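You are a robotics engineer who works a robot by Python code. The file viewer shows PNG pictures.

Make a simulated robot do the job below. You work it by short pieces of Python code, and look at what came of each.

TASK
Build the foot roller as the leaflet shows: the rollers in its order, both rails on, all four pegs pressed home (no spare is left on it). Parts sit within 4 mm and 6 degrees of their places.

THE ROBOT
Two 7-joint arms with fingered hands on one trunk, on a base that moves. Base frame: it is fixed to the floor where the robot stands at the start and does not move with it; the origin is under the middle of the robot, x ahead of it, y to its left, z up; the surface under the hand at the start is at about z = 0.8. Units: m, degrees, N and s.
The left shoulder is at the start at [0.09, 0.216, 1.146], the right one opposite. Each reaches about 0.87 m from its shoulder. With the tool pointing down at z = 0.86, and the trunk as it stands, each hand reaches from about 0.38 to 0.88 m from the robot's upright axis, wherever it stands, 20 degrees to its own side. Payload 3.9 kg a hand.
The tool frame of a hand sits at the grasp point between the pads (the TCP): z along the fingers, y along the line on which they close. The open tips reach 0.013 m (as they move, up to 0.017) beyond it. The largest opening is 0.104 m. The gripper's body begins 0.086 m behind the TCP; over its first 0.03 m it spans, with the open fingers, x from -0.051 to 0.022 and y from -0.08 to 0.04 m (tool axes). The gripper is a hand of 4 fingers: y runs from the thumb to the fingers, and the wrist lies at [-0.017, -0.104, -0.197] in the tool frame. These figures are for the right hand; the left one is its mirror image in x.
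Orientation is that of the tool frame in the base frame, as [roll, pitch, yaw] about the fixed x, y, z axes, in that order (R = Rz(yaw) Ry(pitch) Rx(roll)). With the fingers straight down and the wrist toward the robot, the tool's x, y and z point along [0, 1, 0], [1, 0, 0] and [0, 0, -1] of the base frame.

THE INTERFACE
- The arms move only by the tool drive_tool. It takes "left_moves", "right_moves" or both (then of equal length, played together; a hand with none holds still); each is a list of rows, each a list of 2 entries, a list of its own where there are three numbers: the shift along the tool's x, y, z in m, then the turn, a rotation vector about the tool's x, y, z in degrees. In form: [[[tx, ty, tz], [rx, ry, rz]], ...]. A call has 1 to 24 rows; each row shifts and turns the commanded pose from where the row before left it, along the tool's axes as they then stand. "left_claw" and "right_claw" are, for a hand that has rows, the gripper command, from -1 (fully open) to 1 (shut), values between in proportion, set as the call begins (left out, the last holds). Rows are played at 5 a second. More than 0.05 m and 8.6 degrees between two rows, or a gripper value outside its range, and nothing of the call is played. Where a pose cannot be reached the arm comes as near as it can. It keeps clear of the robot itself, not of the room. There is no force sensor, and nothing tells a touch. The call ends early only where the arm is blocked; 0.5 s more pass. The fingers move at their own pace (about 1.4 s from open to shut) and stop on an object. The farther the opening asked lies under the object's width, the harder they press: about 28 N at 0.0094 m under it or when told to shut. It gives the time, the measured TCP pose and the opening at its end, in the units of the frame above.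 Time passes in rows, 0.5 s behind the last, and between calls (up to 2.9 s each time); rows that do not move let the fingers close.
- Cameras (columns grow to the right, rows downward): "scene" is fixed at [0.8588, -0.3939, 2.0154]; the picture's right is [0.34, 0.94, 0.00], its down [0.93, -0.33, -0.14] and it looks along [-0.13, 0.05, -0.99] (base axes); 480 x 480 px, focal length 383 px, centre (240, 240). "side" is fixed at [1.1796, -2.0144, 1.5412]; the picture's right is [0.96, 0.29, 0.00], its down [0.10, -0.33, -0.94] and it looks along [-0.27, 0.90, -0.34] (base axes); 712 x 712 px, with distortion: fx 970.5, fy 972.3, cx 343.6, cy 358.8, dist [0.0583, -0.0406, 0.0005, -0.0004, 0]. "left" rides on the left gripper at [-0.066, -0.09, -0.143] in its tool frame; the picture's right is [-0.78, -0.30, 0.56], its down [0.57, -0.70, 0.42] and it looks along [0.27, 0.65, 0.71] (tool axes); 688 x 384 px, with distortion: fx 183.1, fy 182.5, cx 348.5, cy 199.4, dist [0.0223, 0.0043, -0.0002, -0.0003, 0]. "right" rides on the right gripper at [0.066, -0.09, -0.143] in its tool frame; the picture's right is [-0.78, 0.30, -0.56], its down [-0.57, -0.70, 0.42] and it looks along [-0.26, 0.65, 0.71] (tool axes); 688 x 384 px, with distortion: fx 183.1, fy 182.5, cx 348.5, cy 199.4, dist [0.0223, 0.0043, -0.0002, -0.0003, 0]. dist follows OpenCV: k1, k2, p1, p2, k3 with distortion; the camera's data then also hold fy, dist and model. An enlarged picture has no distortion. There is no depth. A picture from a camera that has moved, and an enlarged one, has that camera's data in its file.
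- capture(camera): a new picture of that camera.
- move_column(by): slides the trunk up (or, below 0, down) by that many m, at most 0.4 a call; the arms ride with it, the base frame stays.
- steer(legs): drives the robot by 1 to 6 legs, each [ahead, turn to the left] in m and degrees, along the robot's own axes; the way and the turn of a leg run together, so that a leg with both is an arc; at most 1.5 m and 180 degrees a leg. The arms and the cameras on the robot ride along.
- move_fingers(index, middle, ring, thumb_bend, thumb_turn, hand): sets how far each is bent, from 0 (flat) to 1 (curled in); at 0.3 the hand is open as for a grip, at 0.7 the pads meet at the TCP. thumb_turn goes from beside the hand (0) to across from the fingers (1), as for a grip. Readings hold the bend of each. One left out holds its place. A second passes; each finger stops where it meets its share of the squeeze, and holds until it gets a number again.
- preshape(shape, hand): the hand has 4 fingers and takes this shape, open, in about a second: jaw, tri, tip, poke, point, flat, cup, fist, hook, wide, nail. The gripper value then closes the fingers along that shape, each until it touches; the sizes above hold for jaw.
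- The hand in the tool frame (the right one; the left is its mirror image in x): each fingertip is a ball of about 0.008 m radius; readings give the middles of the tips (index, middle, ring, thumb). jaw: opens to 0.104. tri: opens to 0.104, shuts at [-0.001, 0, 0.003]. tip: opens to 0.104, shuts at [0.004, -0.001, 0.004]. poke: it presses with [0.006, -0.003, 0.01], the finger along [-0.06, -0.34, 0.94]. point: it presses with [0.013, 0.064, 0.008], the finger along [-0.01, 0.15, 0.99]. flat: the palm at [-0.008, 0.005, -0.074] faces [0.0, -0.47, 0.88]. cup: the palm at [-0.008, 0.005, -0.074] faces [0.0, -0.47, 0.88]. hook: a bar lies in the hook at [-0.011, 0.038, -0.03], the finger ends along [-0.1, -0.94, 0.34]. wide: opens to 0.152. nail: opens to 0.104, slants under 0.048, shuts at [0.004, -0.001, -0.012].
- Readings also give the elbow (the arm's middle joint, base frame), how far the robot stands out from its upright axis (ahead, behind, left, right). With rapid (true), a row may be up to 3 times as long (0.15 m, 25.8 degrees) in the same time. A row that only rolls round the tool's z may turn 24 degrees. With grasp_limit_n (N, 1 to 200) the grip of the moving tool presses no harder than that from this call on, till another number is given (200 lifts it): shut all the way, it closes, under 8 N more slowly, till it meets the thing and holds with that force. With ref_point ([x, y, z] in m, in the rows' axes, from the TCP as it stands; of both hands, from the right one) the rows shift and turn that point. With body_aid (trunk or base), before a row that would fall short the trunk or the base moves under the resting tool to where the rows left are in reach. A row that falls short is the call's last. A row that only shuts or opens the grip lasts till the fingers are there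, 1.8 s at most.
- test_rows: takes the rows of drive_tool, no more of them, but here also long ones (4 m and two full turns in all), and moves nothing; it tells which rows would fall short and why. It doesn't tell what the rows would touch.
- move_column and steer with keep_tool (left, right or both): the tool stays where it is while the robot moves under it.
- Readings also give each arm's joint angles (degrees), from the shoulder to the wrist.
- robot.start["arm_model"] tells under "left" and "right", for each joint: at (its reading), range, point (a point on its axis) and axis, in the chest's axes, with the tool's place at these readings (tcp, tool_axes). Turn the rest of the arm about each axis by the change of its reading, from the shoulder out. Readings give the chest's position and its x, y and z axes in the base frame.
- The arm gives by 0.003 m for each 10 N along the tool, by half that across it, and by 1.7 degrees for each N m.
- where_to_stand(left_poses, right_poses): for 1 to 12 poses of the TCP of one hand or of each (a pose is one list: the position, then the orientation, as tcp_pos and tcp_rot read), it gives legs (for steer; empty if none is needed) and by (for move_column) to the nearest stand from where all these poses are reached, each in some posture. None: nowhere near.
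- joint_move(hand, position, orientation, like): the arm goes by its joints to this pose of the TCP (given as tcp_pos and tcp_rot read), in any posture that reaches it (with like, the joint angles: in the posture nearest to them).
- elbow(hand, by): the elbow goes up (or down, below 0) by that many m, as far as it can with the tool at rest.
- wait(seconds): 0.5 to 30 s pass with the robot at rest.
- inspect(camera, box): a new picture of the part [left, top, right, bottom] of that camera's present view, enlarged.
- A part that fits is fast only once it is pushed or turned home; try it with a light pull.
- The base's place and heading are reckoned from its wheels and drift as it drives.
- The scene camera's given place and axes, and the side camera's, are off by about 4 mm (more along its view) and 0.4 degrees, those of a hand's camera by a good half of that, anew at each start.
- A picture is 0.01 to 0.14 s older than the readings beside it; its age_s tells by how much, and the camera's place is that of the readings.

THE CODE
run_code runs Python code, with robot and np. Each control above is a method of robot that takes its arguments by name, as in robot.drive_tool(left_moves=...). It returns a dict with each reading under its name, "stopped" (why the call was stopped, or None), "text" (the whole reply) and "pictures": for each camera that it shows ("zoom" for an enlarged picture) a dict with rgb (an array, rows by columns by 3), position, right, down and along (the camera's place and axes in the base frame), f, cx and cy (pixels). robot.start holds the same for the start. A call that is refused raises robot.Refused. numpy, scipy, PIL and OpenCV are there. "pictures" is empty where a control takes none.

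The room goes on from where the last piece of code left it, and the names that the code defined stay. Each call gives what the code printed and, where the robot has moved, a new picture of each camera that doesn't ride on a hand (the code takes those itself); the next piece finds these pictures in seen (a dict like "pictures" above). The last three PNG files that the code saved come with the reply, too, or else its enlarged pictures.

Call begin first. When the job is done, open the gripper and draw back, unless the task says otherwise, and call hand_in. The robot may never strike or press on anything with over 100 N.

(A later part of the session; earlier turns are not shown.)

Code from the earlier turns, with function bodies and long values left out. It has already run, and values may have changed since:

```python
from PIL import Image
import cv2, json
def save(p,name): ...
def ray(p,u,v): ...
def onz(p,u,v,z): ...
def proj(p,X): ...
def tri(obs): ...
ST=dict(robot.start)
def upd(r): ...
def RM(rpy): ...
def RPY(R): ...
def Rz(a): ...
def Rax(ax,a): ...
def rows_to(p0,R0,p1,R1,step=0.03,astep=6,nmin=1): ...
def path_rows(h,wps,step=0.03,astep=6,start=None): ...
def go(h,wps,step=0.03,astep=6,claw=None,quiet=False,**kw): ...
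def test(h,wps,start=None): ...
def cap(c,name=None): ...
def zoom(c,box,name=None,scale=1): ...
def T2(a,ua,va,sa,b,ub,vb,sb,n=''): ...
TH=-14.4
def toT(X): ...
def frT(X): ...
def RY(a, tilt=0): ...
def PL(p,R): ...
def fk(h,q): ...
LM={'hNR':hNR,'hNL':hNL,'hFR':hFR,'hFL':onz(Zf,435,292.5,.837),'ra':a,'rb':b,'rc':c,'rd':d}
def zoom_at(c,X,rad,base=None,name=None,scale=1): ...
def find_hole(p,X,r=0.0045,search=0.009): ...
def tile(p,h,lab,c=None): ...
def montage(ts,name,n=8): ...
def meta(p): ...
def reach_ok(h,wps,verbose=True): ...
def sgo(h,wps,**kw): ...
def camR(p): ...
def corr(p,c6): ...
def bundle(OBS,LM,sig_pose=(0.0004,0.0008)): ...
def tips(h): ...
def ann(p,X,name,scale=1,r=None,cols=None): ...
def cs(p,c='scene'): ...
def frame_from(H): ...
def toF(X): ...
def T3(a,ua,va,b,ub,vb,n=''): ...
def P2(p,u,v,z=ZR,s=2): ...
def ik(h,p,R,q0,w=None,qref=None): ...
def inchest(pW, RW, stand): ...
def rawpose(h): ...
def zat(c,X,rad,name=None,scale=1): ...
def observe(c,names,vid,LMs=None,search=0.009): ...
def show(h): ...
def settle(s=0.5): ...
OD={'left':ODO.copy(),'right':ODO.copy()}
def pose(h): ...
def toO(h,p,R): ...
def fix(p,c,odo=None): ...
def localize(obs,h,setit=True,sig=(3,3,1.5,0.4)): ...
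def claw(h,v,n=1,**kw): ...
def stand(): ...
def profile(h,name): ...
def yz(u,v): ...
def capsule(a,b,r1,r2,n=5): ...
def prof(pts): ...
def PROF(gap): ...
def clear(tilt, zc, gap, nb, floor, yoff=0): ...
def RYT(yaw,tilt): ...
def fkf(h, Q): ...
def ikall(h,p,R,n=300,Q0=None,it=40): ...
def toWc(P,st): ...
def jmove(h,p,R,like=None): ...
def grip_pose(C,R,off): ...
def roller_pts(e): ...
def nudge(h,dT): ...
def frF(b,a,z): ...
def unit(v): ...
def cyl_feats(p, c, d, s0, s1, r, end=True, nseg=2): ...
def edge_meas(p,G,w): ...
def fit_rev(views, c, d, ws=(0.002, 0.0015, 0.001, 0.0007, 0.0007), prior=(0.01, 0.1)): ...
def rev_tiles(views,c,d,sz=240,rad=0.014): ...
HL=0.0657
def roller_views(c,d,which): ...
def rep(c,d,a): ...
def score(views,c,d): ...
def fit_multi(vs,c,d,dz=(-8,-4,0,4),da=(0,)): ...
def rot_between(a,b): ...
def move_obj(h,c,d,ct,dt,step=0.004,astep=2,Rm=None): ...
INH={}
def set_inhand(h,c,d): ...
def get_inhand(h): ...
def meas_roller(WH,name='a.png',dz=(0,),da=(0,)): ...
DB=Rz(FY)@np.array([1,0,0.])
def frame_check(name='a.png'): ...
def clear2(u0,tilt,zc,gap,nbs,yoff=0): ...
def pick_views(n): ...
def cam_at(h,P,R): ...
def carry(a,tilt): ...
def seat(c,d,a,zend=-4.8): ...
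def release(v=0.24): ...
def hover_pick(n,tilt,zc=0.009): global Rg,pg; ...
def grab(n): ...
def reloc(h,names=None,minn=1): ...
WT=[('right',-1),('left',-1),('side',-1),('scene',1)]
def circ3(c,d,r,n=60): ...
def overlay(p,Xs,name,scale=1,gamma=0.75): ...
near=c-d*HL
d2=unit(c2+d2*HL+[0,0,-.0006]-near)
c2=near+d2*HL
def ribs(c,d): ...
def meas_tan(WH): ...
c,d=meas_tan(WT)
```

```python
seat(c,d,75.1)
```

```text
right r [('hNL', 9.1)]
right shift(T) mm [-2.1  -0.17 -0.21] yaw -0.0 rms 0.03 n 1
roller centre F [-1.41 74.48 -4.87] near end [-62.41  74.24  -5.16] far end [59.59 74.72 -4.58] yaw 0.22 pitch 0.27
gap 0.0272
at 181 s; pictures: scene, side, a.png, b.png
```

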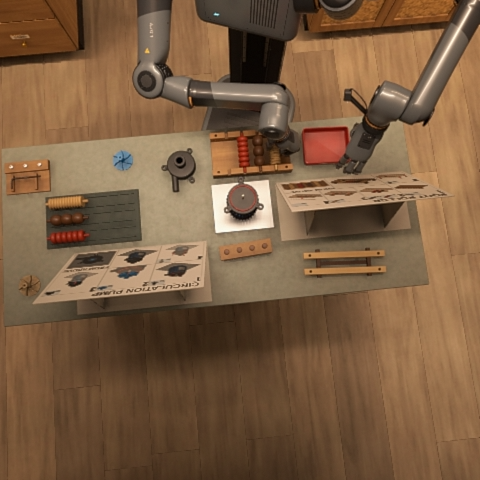

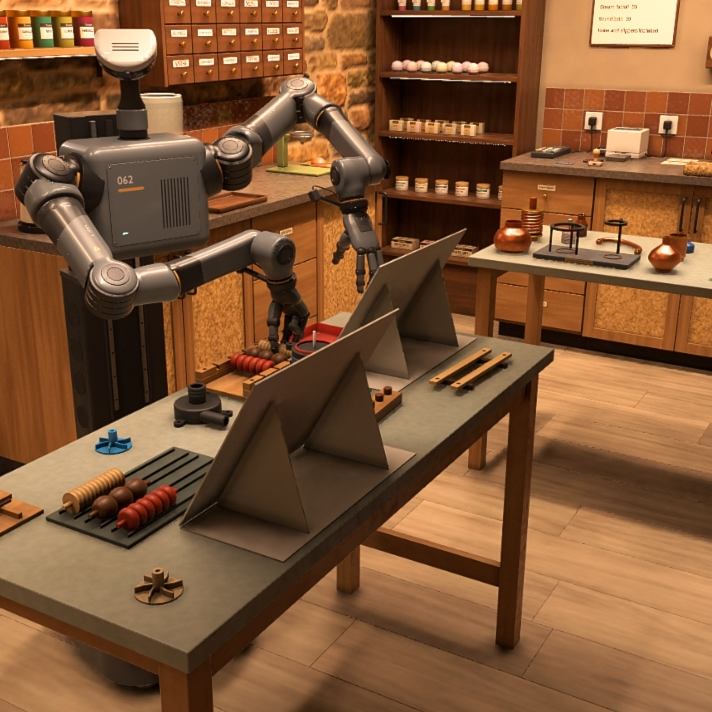

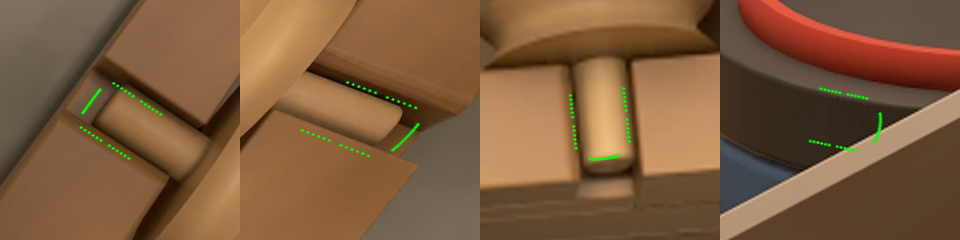

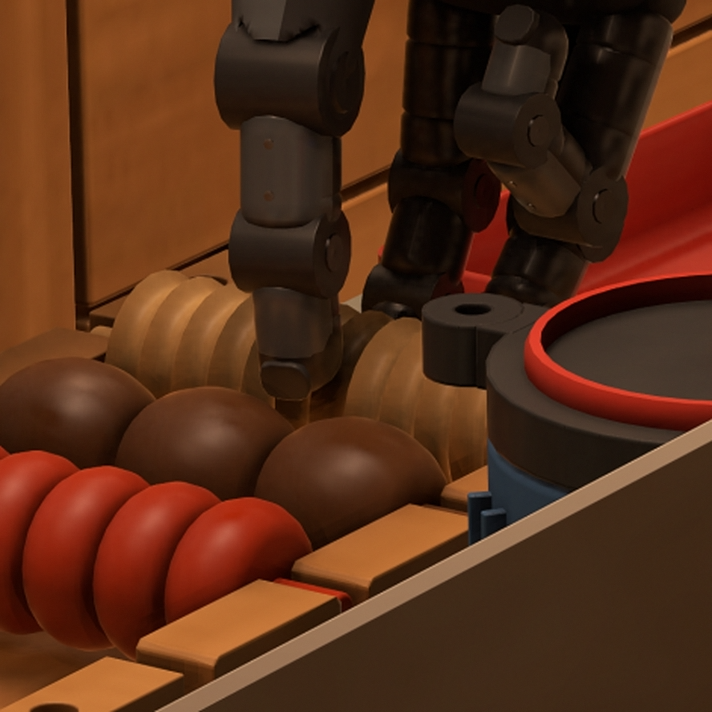

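```python
release(); frame_check('c.png')
hover_pick('tan1',18)
```

```text
right claw 0.24 gap 0.0401 tips [[9.2, 28.2, 4.2], [-10.8, 27.3, 4.1], [-30.5, -6.1, -55.2], [0.1, -29.0, 2.5]] [0.54, 0.55, 0.96, 0.55, 1.0] 
scene sc [('hNR', 9.0), ('hNL', 9.0), ('hFR', 9.0), ('hFL', 9.1)]
hNR [-0.02  0.01  0.01]
hNL [-0.06  0.    0.  ]
hFR [0.05 0.   0.  ]
hFL [ 0.04 -0.03 -0.02]
right claw 0.15 gap 0.0433 tips [[10.2, 30.0, 4.5], [-10.7, 30.0, 4.6], [-30.0, -6.9, -53.7], [-0.4, -30.8, 3.3]] [0.53, 0.53, 0.95, 0.54, 1.0] 
right t 193.7 T [ 0.5926 -0.6744  0.8599] rpy [162.3   0.1  90.2] gap 0.0435 q [21.0, 51.9, -12.2, 76.7, 75.4, -40.8, -26.9] elT [ 0.13 -0.51  1.05]
at 194 s; pictures: scene, side, c.png, a.png, b.png
```

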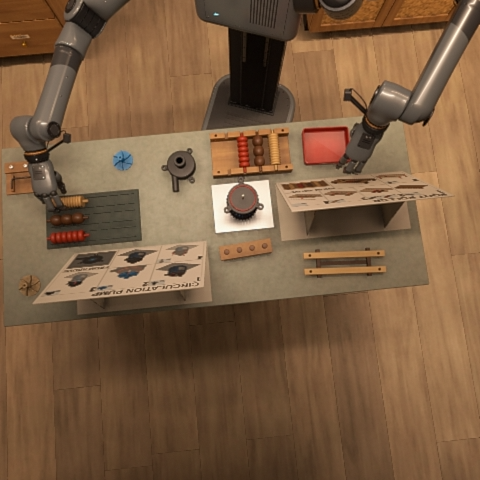

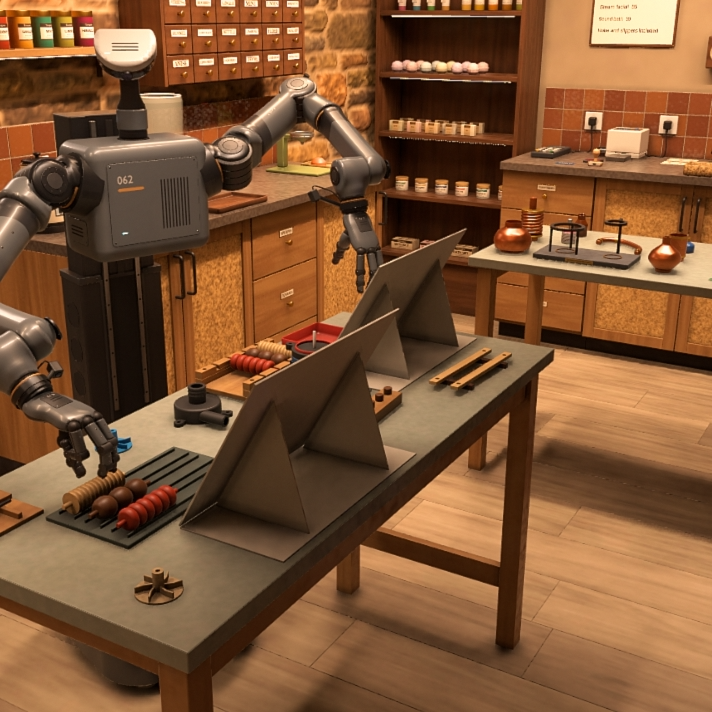

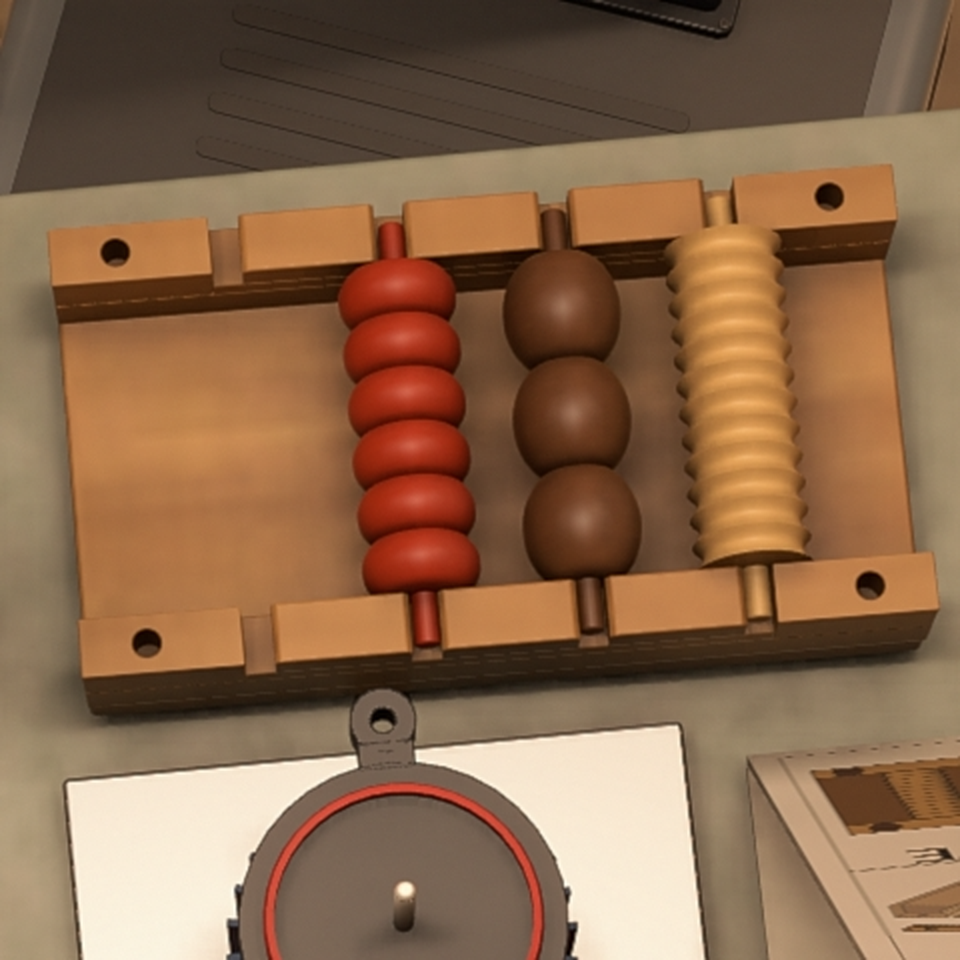

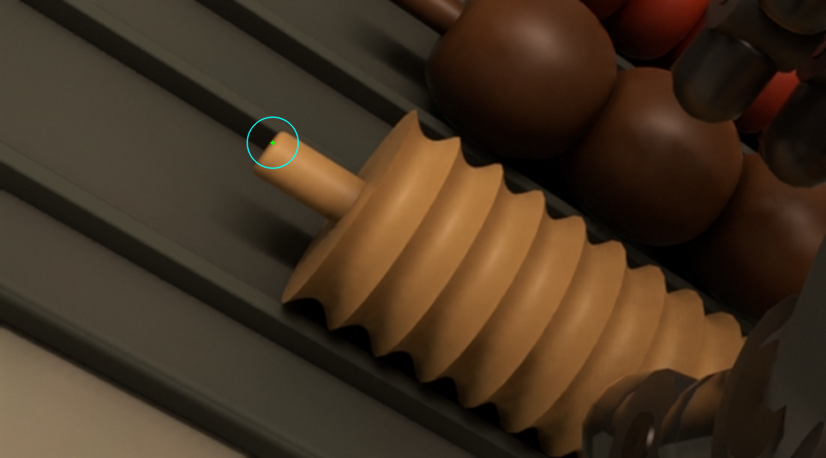

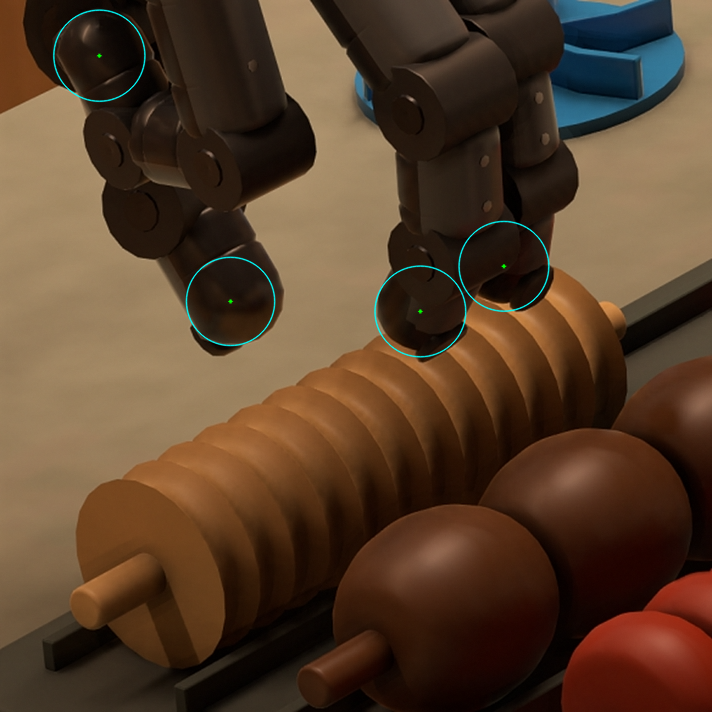

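```python
nudge('right',[1.2,0,0.7]); grab('tan1')
```

```text
right t 196.3 T [ 0.5919 -0.6741  0.8334] rpy [161.7   0.2  89.7] gap 0.0435 q [20.5, 49.6, -12.6, 73.8, 76.1, -38.2, -30.3] elT [ 0.13 -0.5   1.03] 
right claw 1 gap 0.0318 tips [[8.8, 22.2, 3.8], [-10.4, 22.8, 3.8], [-29.8, -7.1, -57.3], [0.5, -23.0, 1.4]] [0.58, 0.58, 0.97, 0.57, 1.0] 
right t 200.1 T [ 0.5925 -0.6732  0.8531] rpy [161.7   0.2  89.7] gap 0.0306 q [20.0, 51.2, -12.0, 76.8, 74.9, -39.6, -27.0] elT [ 0.13 -0.51  1.04]
at 200 s; pictures: scene, side, a.png, b.png
```

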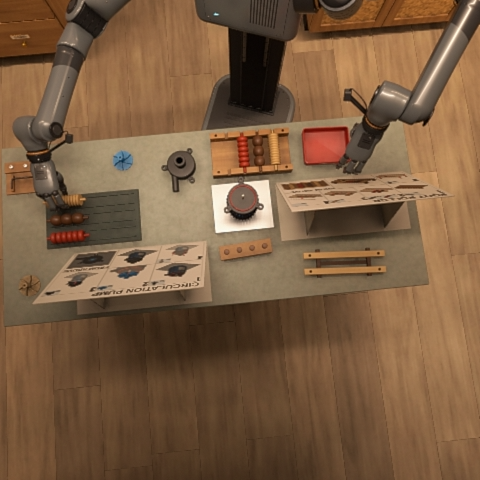

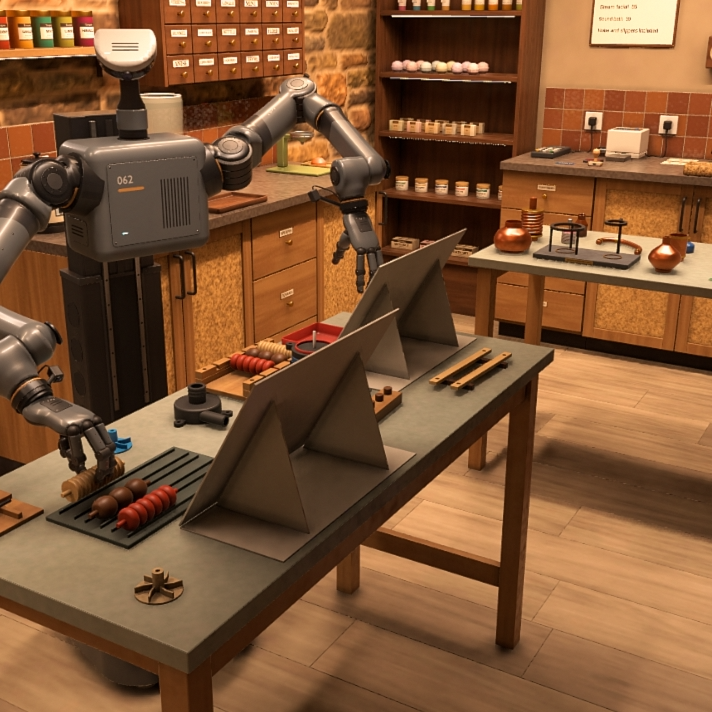

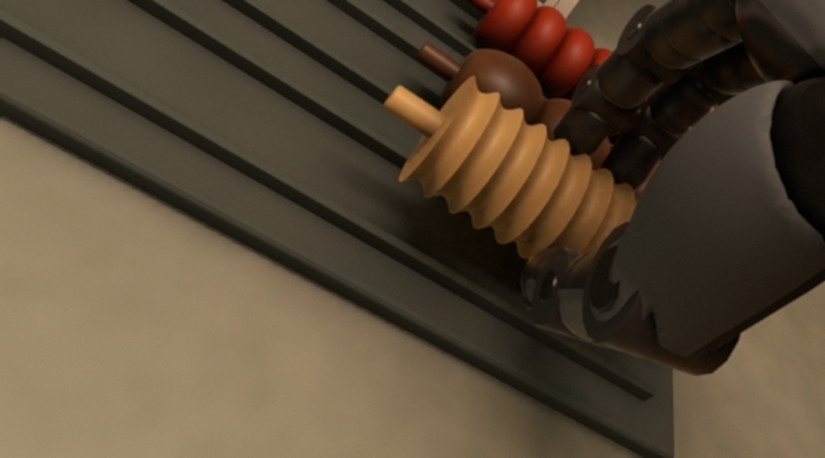

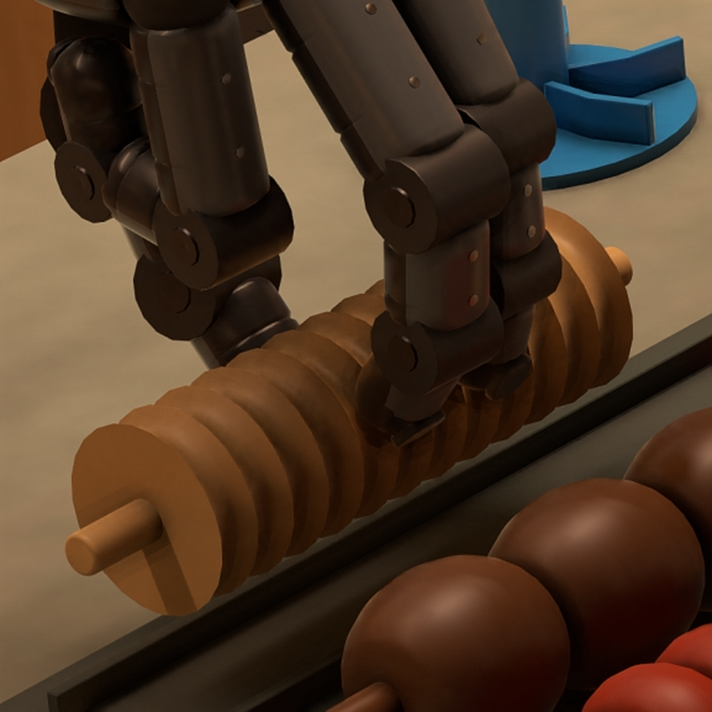

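```python
carry(-75,20)
W4=[('right',-1),('left',-1),('side',-1),('scene',1),('side',1)]
c,d=meas_roller(W4,dz=(-4,-2,0,2),da=(-2,0,2))
overlay(zat('side',c,0.07),[ribs(c,d)],'b.png',1.1);
```

```text
right r [('hNR', 8.9), ('hNL', 8.7), ('hFR', 8.8)]
right shift(T) mm [ 1.15 -1.63 -1.93] yaw -0.08 rms 0.06 n 3
right t 209.0 T [ 0.4764 -0.1587  0.9113] rpy [160.    0.1 179.6] gap 0.0293 q [26.7, 40.0, -35.4, 119.2, 96.3, -72.6, -52.5] elT [ 0.18 -0.47  1.01] 
left l [('hNL', 9.0), ('hFL', 9.1)]
left shift(T) mm [0.01 0.02 0.05] yaw -0.01 rms 0.0 n 2
right r [('hNR', 9.0), ('hNL', 8.7), ('hFR', 8.9)]
right shift(T) mm [0.94 0.42 0.44] yaw 0.08 rms 0.04 n 3
score 74.5 med 0.066
roller centre F [  2.97 -71.56  27.62] near end [-58.01 -71.71  29.08] far end [ 63.95 -71.41  26.16] yaw 0.14 pitch -1.37
in hand [-1.9335  1.4652 12.1703] [-0.9996 -0.0098  0.0256] gap 0.0294
at 211 s; pictures: scene, side, a.png, b.png
```

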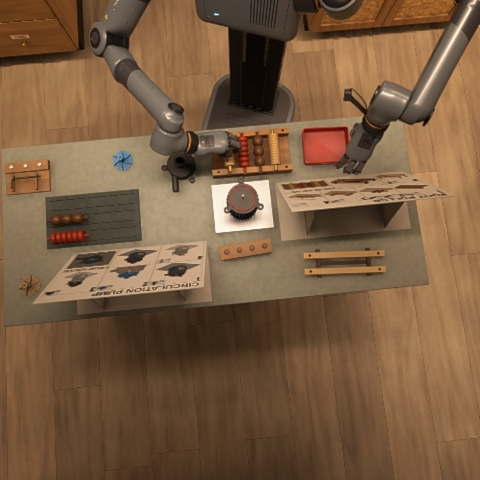

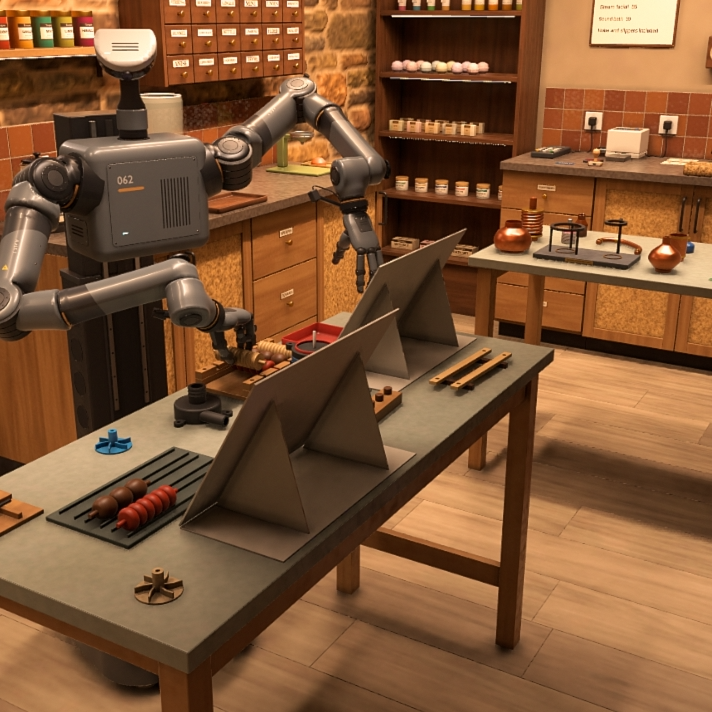

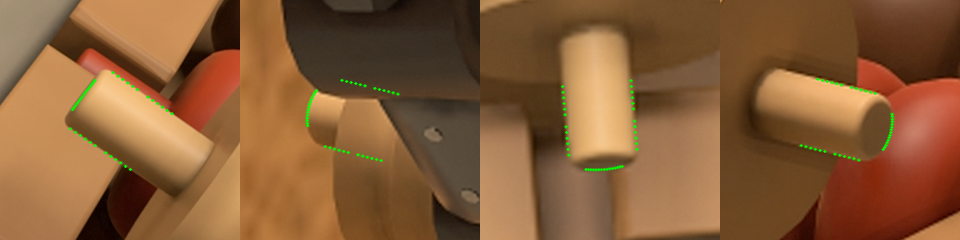

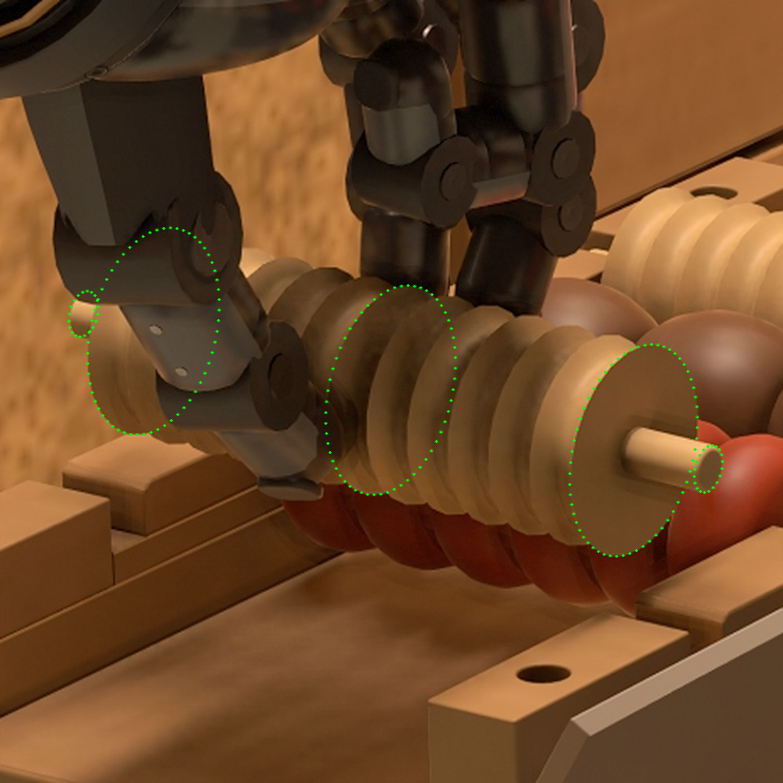

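```python
W4=[('right',-1),('side',-1),('scene',1),('side',1)]
move_obj('right',c,d,frF(0,-75,21),DB); c,d=meas_roller(W4)
if abs(toF(c)[0])<0.0008:
    move_obj('right',c,d,frF(0,-75,7),DB,step=0.002); c,d=meas_roller(W4)
```

```text
right r [('hNR', 8.9), ('hNL', 8.7), ('hFR', 8.7)]
right shift(T) mm [-0.66 -0.57  0.12] yaw -0.03 rms 0.1 n 3
score 76.6 med 0.066
roller centre F [  0.   -75.11  20.86] near end [-60.99 -75.28  21.34] far end [ 61.   -74.95  20.39] yaw 0.15 pitch -0.44
in hand [-1.7371  0.5998 10.5958] [-0.9996 -0.0057  0.0266] gap 0.0294
right r [('hNR', 9.0), ('hNL', 8.6), ('hFR', 8.8)]
right shift(T) mm [-0.77  0.95 -0.38] yaw -0.07 rms 0.01 n 3
score 72.5 med 0.073
roller centre F [ -0.58 -74.61   7.02] near end [-61.58 -74.73   6.92] far end [ 60.42 -74.48   7.13] yaw 0.12 pitch 0.1
in hand [-1.981   1.0326 10.0887] [-0.9997 -0.0075  0.0233] gap 0.0294
at 214 s; pictures: scene, side, a.png
```

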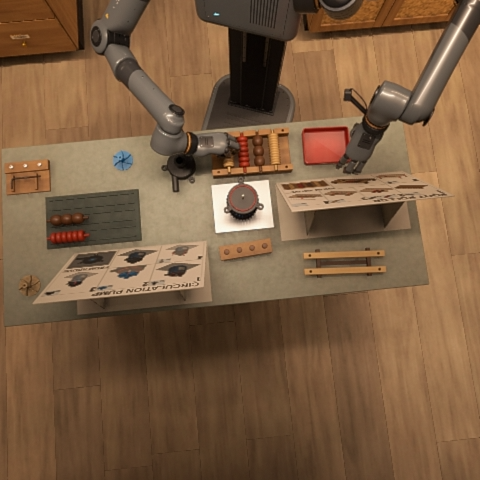

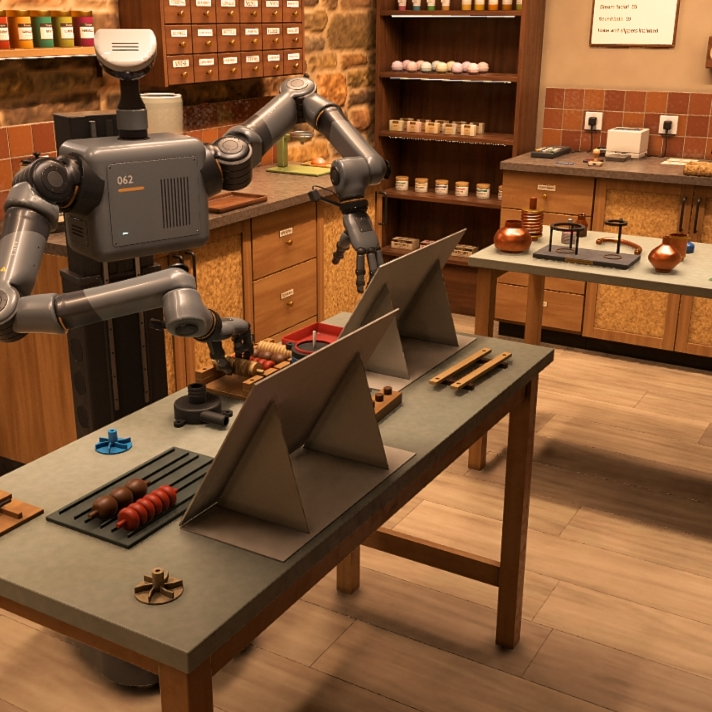

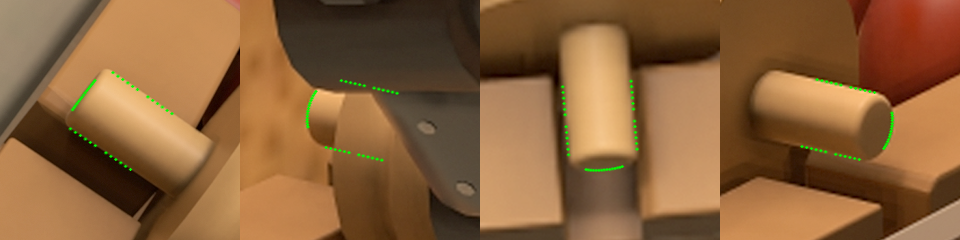

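```python
seat(c,d,-75,-4.3)
```

```text
right r [('hNR', 8.9), ('hNL', 8.6), ('hFR', 8.7)]
right shift(T) mm [ 0.27 -0.39  0.61] yaw 0.01 rms 0.03 n 3
roller centre F [ -0.45 -75.47  -2.36] near end [-61.45 -75.08  -2.47] far end [ 60.55 -75.87  -2.26] yaw -0.37 pitch 0.1
gap 0.0291
at 217 s; pictures: scene, side, a.png, b.png
```

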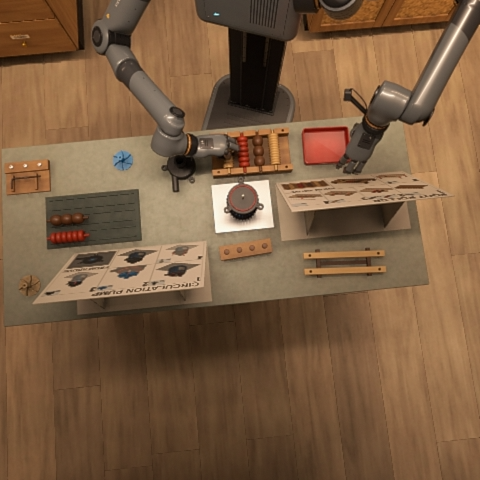

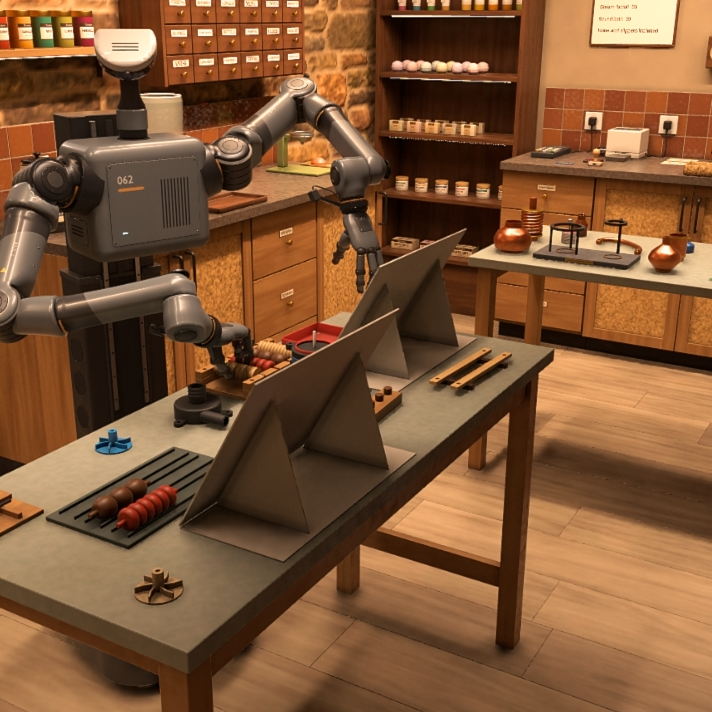

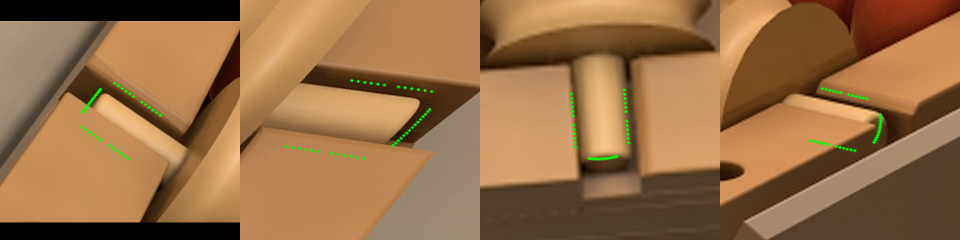

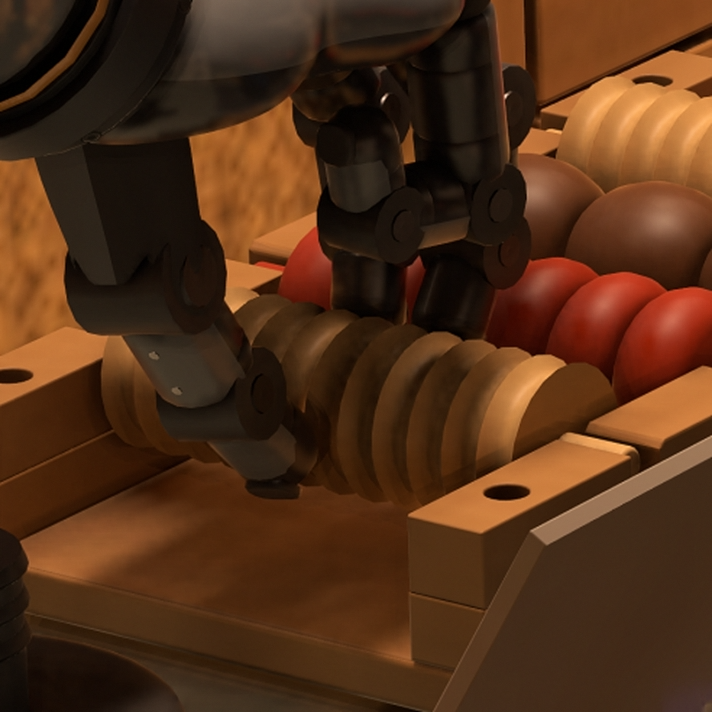

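```python
release(0.26); sgo('right',[(frT([.52,-.42,1.05]),RYT(50,0))],quiet=True); frame_check('a.png'); zat('side',frF(0,0,0),0.12,'b.png',1.3);
```

```text
right claw 0.26 gap 0.0383 tips [[9.6, 26.5, 3.8], [-10.8, 26.5, 4.7], [-30.4, -5.4, -57.9], [0.0, -27.4, 2.8]] [0.56, 0.55, 0.98, 0.55, 1.0] 
scene sc [('hNR', 9.0), ('hNL', 9.0), ('hFR', 9.0), ('hFL', 9.1)]
hNR [-0.02  0.01  0.01]
hNL [-0.06  0.    0.  ]
hFR [ 0.05 -0.01  0.  ]
hFL [ 0.04 -0.03 -0.02]
at 223 s; pictures: scene, side, a.png, b.png
```

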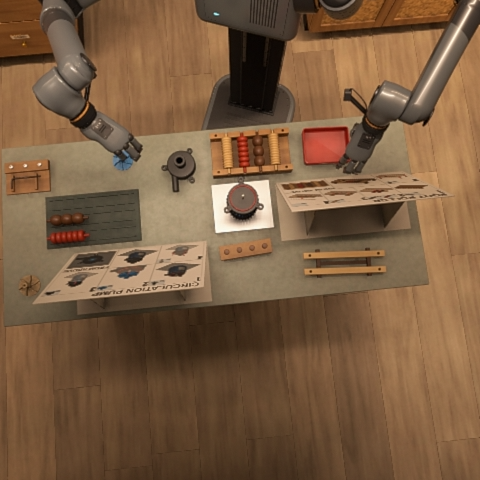

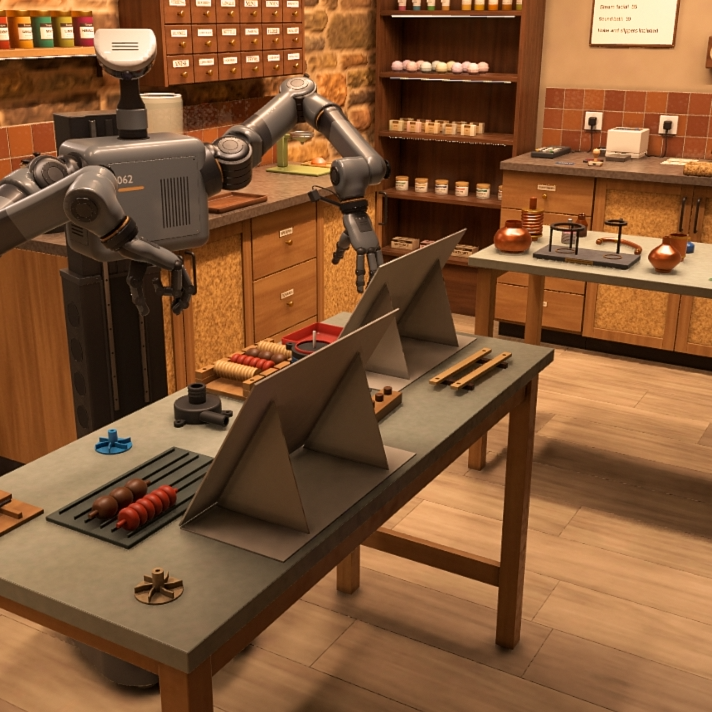

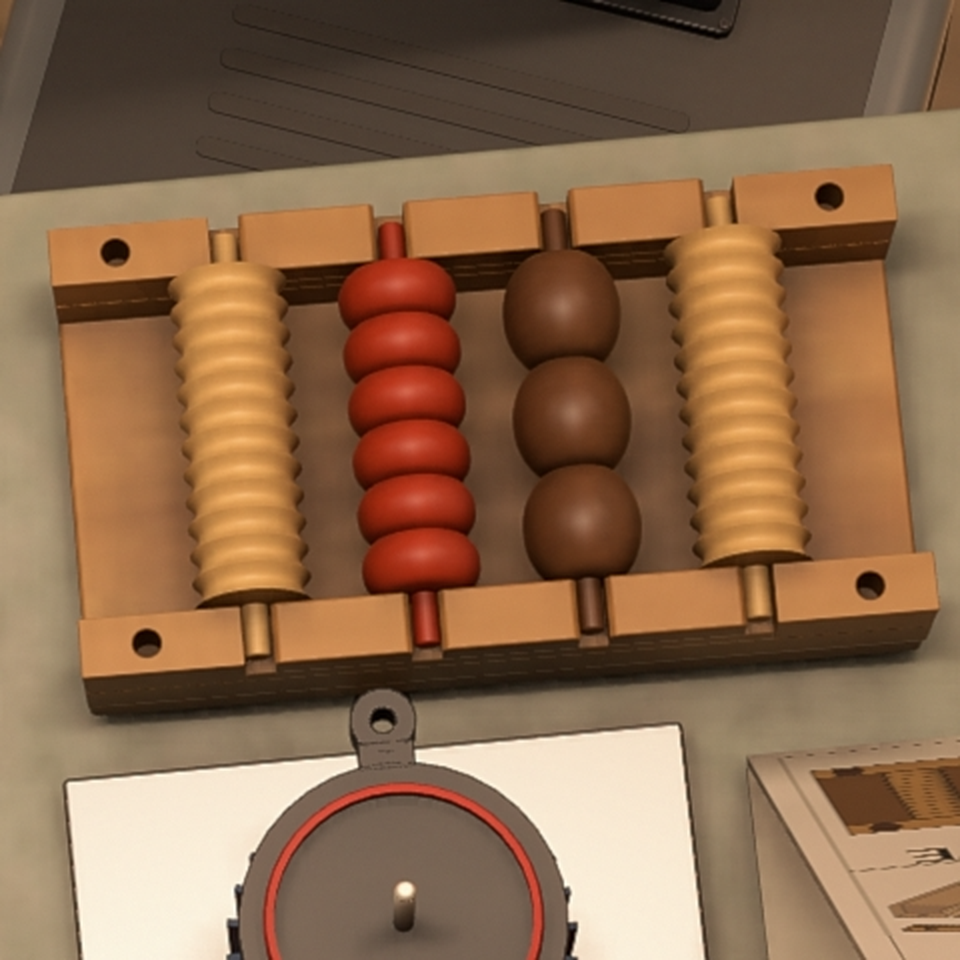

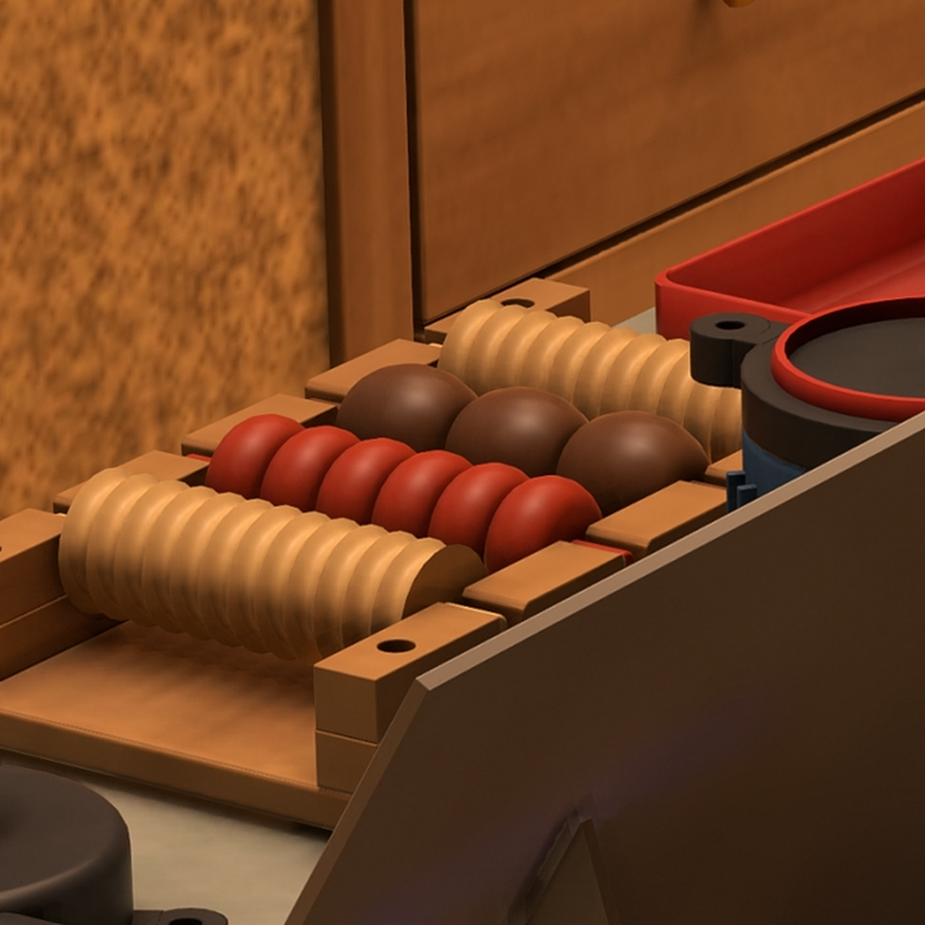

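```python
def quad(a,b,c,d,n=30,m=20):
    a,b,c,d=map(np.array,(a,b,c,d)); s,t=np.meshgrid(np.linspace(0,1,n),np.linspace(0,1,m)); s=s.ravel()[:,None]; t=t.ravel()[:,None]
    return (1-t)*((1-s)*a+s*b)+t*((1-s)*d+s*c)
OB=[quad([.585,-.010,.8],[.583,.412,.8],[.734,.412,1.064],[.736,-.010,1.064],45,32),
    quad([.754,-.67,.8],[.754,-.245,.8],[.905,-.245,1.064],[.909,-.67,1.064],45,32)]
for v in(.076,.327): OB.append(quad([.585,v,.8],[.766,v,.8],[.70,v,1.0],[.699,v,1.0],18,20))
th=np.linspace(0,2*np.pi,40)
OB.append(np.array([[.651+.047*np.cos(t),-.122+.047*np.sin(t),z] for t in th for z in np.linspace(.8,.912,12)]+[[.651+r*np.cos(t),-.122+r*np.sin(t),.912] for t in th for r in(.015,.03)]+[[.651,-.122,z] for z in np.linspace(.91,.946,6)]))
LUG=[np.array([.651+.057*np.cos(a_),-.122+.057*np.sin(a_)]) for a_ in np.radians([180,60,-60])]
OB.append(np.array([[l[0]+.011*np.cos(t),l[1]+.011*np.sin(t),z] for l in LUG for t in th[::3] for z in(.895,.91)]))
from scipy.spatial import cKDTree
OBT=cKDTree(np.vstack(OB))
def body_spheres(h,Q,st):
    a,B,P,A=fkf(h,np.atleast_2d(Q)); sg=1 if h=='right' else -1; S_=[];Rr=[];N=[]
    def add(X,r,n): S_.append(X); Rr.append(r); N.append(n)
    for t in np.linspace(0,1,7): add(P[:,1]*(1-t)+P[:,3]*t,.062,'upper')
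    for t in np.linspace(0,1,9): add(P[:,3]*(1-t)+P[:,5]*t,.062-.012*min(1,t*3),'fore')
    hd=P[:,6]-P[:,5]; hd/=np.linalg.norm(hd,axis=1,keepdims=True)
    for s,r in((-.04,.045),(0,.055),(.04,.045),(.08,.04)): add(P[:,5]+hd*s,r,'wrist')
    for loc,r,n in (([-.014*sg,-.035,-.11],.04,'palm'),([-.012*sg,0,-.095],.037,'palm'),([.066*sg,-.09,-.143],.025,'cam'),([0,-.04,-.06],.016,'thumb'),([-.011*sg,.038,-.03],.011,'fing'),([.01*sg,.036,-.035],.011,'fing'),([-.011*sg,.03,-.06],.011,'fing'),([.01*sg,.03,-.06],.011,'fing')):
        add(a+B@np.array(loc),r,n)
    return toWc(np.stack(S_,1),st),np.array(Rr),N
def clearance(h,Q,st,det=False):
    X,r,N=body_spheres(h,Q,st); dd=OBT.query(X.reshape(-1,3))[0].reshape(X.shape[:2])-r
    if det: return {n:round(float(min(dd[0,i] for i in range(len(N)) if N[i]==n))*1000) for n in dict.fromkeys(N)}
    return dd[:,[i for i,n in enumerate(N) if n in('upper','fore','wrist','palm','cam')]].min(1)
RN=(LM['ra']+LM['rb'])/2; RF=(LM['rc']+LM['rd'])/2; RYAW=np.degrees(np.arctan2(*(LM['rb']-LM['ra'])[1::-1]))-90-TH; print(toT(RN),toT(RF),RYAW)
def best(h,p,R,st,n=150,sel=None):
    Q,P,m=ikall(h,*inchest(p,R,st),n=n,it=30)
    if sel is not None and len(Q): k_=sel(Q); Q,P,m=Q[k_],P[k_],m[k_]
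    if not len(Q): return None
    cl=clearance(h,Q,st); sc=np.minimum(np.minimum(m,np.abs(Q[:,5])),cl*400); i=np.argmax(sc)
    return Q[i].round(0),round(m[i]),round(cl[i]*1000),toWc(P[i,3],st).round(2)
for st in [(.28,.035,-45,1.3),(.28,.035,-45,1.38),(.28,.035,-60,1.3),(.25,.035,-60,1.3),(.25,.1,-60,1.3),(.28,-.1,-45,1.3)]:
    print(st)
    for n,p,y in [('near',RN,180+RYAW),('far',RF,180+RYAW),('far up',RF+[0,0,.3],180+RYAW),('pl near',frF(-61,0,10),180),('pl far',frF(61,0,10),0)]:
        print('  ',n,best('left',p,RY(y),st,sel=lambda Q:Q[:,5]>0))
```

```text
[0.8382 0.1817 0.8176] [0.8882 0.1788 0.8176] -3.3661871853022998
(0.28, 0.035, -45, 1.3)
   near (array([  43.,   85., -103.,   70.,  -44.,   70.,   10.]), 44, 90, array([0.75, 0.27, 1.28]))
   far (array([  45.,   78., -106.,   54.,  -40.,   77.,    5.]), 38, 103, array([0.76, 0.24, 1.26]))
   far up (array([118.,  34., 126.,  94.,  32.,  92., -43.]), 21, 176, array([ 0.72, -0.  ,  1.47]))
   pl near (array([  65.,   46., -112.,  115.,  -83.,   31.,  108.]), 29, 63, array([0.77, 0.06, 1.23]))
   pl far (array([  92.,   13., -126.,  119., -121.,   82.,    2.]), 21, 35, array([ 0.67, -0.11,  1.3 ]))
(0.28, 0.035, -45, 1.38)
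   near (array([  38.,   70., -108.,   52.,  -36.,   67.,    3.]), 39, 94, array([0.75, 0.23, 1.29]))
   far (array([  40.,   60., -117.,   32.,  -24.,   77.,   -5.]), 30, 99, array([0.75, 0.19, 1.26]))
   far up (array([  88.,  105., -125.,   78.,  -51.,   95.,   16.]), 20, 176, array([0.72, 0.3 , 1.47]))
   pl near (array([  54.,   40., -112.,  101.,  -82.,   30.,   97.]), 35, 81, array([0.75, 0.07, 1.25]))
   pl far (array([-24.,  22., -45., 121., 143.,  87., -92.]), 21, 35, array([0.47, 0.28, 1.12]))
(0.28, 0.035, -60, 1.3)
   near (array([  7.,  97., -81.,  74., -34.,  64.,   1.]), 50, 102, array([0.77, 0.22, 1.31]))
   far (array([  24.,   91., -101.,   61.,  -27.,   71.,   -5.]), 44, 123, array([0.78, 0.19, 1.29]))
   far up (array([128.,  58., 117.,  94.,  18.,  85., -40.]), 30, 176, array([0.74, 0.01, 1.5 ]))
   pl near (array([ -24.,   33.,  -28.,  124., -127.,   85.,   89.]), 20, 72, array([0.58, 0.24, 1.07]))
   pl far (array([  69.,   37., -117.,  128., -136.,   99.,   -0.]), 16, 35, array([ 0.73, -0.1 ,  1.22]))
(0.25, 0.035, -60, 1.3)
   near (array([  24.,   94., -102.,   67.,  -27.,   67.,   -4.]), 45, 93, array([0.75, 0.2 , 1.3 ]))
   far (array([ 18.,  86., -90.,  49., -31.,  78.,  -5.]), 37, 96, array([0.75, 0.19, 1.26]))
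   far up (array([138.,  71., 122.,  82.,   4.,  87., -27.]), 25, 176, array([0.71, 0.07, 1.5 ]))
   pl near (array([ -23.,   36.,  -25.,  122., -122.,   86.,   87.]), 22, 88, array([0.57, 0.24, 1.07]))
   pl far (array([  77.,   37., -125.,  128., -134.,   91.,    3.]), 16, 35, array([ 0.7 , -0.12,  1.26]))
(0.25, 0.1, -60, 1.3)
   near (array([ 18.,  91., -84.,  67., -37.,  70.,   8.]), 45, 89, array([0.75, 0.26, 1.28]))
   far (array([  35.,   84., -108.,   52.,  -25.,   75.,   -0.]), 39, 105, array([0.76, 0.22, 1.26]))
   far up (array([120.,  52., 123.,  89.,  27.,  92., -37.]), 23, 176, array([0.71, 0.03, 1.48]))
   pl near (array([  57.,   60., -105.,  114.,  -78.,   31.,  103.]), 30, 70, array([0.76, 0.07, 1.24]))
   pl far (array([  68.,   44., -109.,  122., -136.,   97.,  -15.]), 18, 35, array([ 0.72, -0.02,  1.24]))
(0.28, -0.1, -45, 1.3)
   near (array([  36.,   90., -111.,   63.,  -35.,   69.,   -9.]), 36, 86, array([0.74, 0.16, 1.29]))
   far (array([  32.,   82., -104.,   45.,  -36.,   79.,  -12.]), 36, 91, array([0.74, 0.14, 1.25]))
   far up (array([113.,  50., 120.,  86.,  26.,  90., -53.]), 25, 176, array([ 0.75, -0.06,  1.45]))
   pl near (array([  66.,   59., -129.,  129., -104.,   20.,  116.]), 15, 77, array([ 0.78, -0.01,  1.26]))
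   pl far (array([  73.,   24., -134.,  134., -143.,   99.,   11.]), 10, 35, array([ 0.72, -0.17,  1.22]))
at 223 s; pictures: none, as the robot has not moved
```

```python
print(stand(), ST['robot x, y, heading'])
sgo('left',[(frT([.57,.12,1.04]),RYT(-15,-10)),(frT([.60,.10,1.12]),RYT(0,0))])
sgo('right',[(frT([.53,-.45,1.12]),RYT(30,0))])
r=upd(robot.move_column(by=0.12)); print(r['stopped']); show('left'); show('right')
def base_T():
    x,y,hd=ST['robot x, y, heading']; o=OD['left']; p=toT(Rz(o[3])@np.array([x,y,0])+o[:3]); return p[0],p[1],hd+o[3]-TH
def legs_to(u,v,hd,back=False):
    u0,v0,h0=base_T(); ang=np.degrees(np.arctan2(v-v0,u-u0)); dist=np.hypot(u-u0,v-v0)
    if back: ang+=180; dist=-dist
    w=lambda a:(a+180)%360-180
    return [[0,float(w(ang-h0))],[float(dist),0],[0,float(w(hd-ang))]]
print(base_T(),legs_to(.26,0,-50))
```

```text
(np.float64(0.09914755342684724), np.float64(-0.033908297649255015), -19.800000000000004, np.float64(1.2011)) [0.0845, -0.0592, -34.2]
left t 225.5 T [0.6008 0.0998 1.1213] rpy [-179.9   -0.1   90.2] gap 0.1037 q [74.5, 121.6, -57.5, 132.6, -90.9, 69.3, -122.6] elT [0.31 0.41 1.33] 
  err [ 0.0007 -0.0004  0.0013] [0.1216 0.0722 0.1838]
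right t 226.6 T [ 0.5296 -0.4503  1.1216] rpy [-179.8    0.1  119.9] gap 0.0387 q [38.0, 70.3, -10.5, 115.3, 92.7, -82.4, -4.9] elT [ 0.14 -0.55  1.15] 
  err [-0.0005 -0.0002  0.0016] [-0.15    0.1659 -0.09  ]
None
left t 228.6 T [0.6012 0.1005 1.2397] rpy [-179.9   -0.2   90. ] gap 0.1037 q [75.4, 121.5, -58.5, 132.6, -91.1, 69.5, -122.8] elT [0.31 0.41 1.45] 
right t 228.6 T [ 0.5296 -0.4496  1.2397] rpy [-179.9    0.2  120. ] gap 0.0387 q [37.9, 70.6, -10.6, 115.4, 92.9, -82.1, -5.0] elT [ 0.14 -0.56  1.28] 
(np.float64(0.09520789082155434), np.float64(-0.03863735720949369), np.float64(-19.916292292408066)) [[0, 33.111585144353796], [0.1692609955648813, 0], [0, -63.19529285194574]]
at 229 s; pictures: scene, side
```

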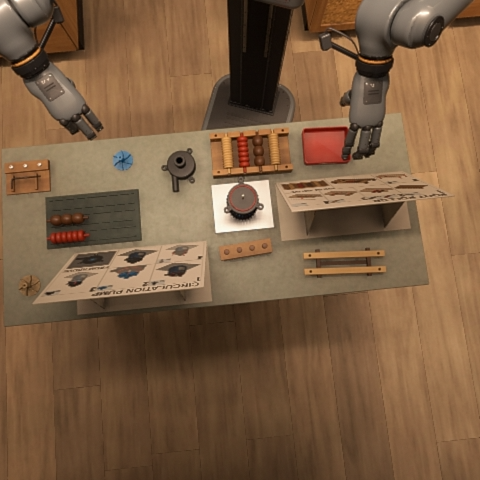

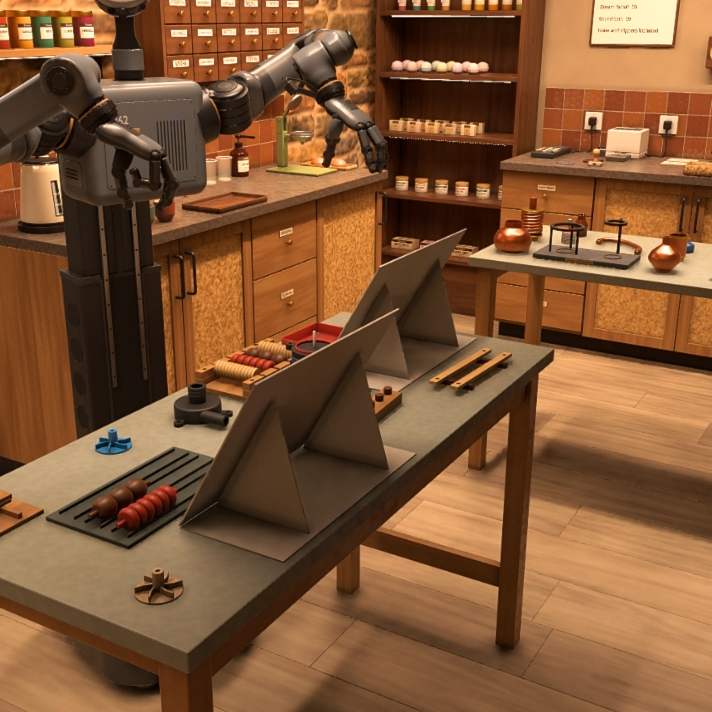

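```python
def drive(legs):
    for l in legs:
        r=upd(robot.steer(legs=[l])); print(l,np.round(base_T(),3),r['stopped'])
        if r['stopped']: break
drive(legs_to(.26,0,-50)); show('left'); show('right'); cap('left','a.png');
```

```text
[0, 33.111585144353796] [ 0.097 -0.036 13.084] None
[0.1692609955648813, 0] [ 0.261 -0.002 13.284] None
[0, -63.19529285194574] [  0.264   0.002 -49.416] None
left t 236.7 T [ 0.7686 -0.1265  1.2403] rpy [-179.8   -0.    60.5] gap 0.1037 q [75.2, 121.7, -58.4, 132.5, -90.9, 69.3, -122.9] elT [0.66 0.28 1.45] 
right t 236.7 T [ 0.4348 -0.5696  1.2404] rpy [179.7  -0.1  90.3] gap 0.0387 q [37.5, 70.6, -10.2, 115.4, 93.1, -81.9, -5.2] elT [ 0.04 -0.47  1.28]
at 237 s; pictures: scene, side, a.png
```

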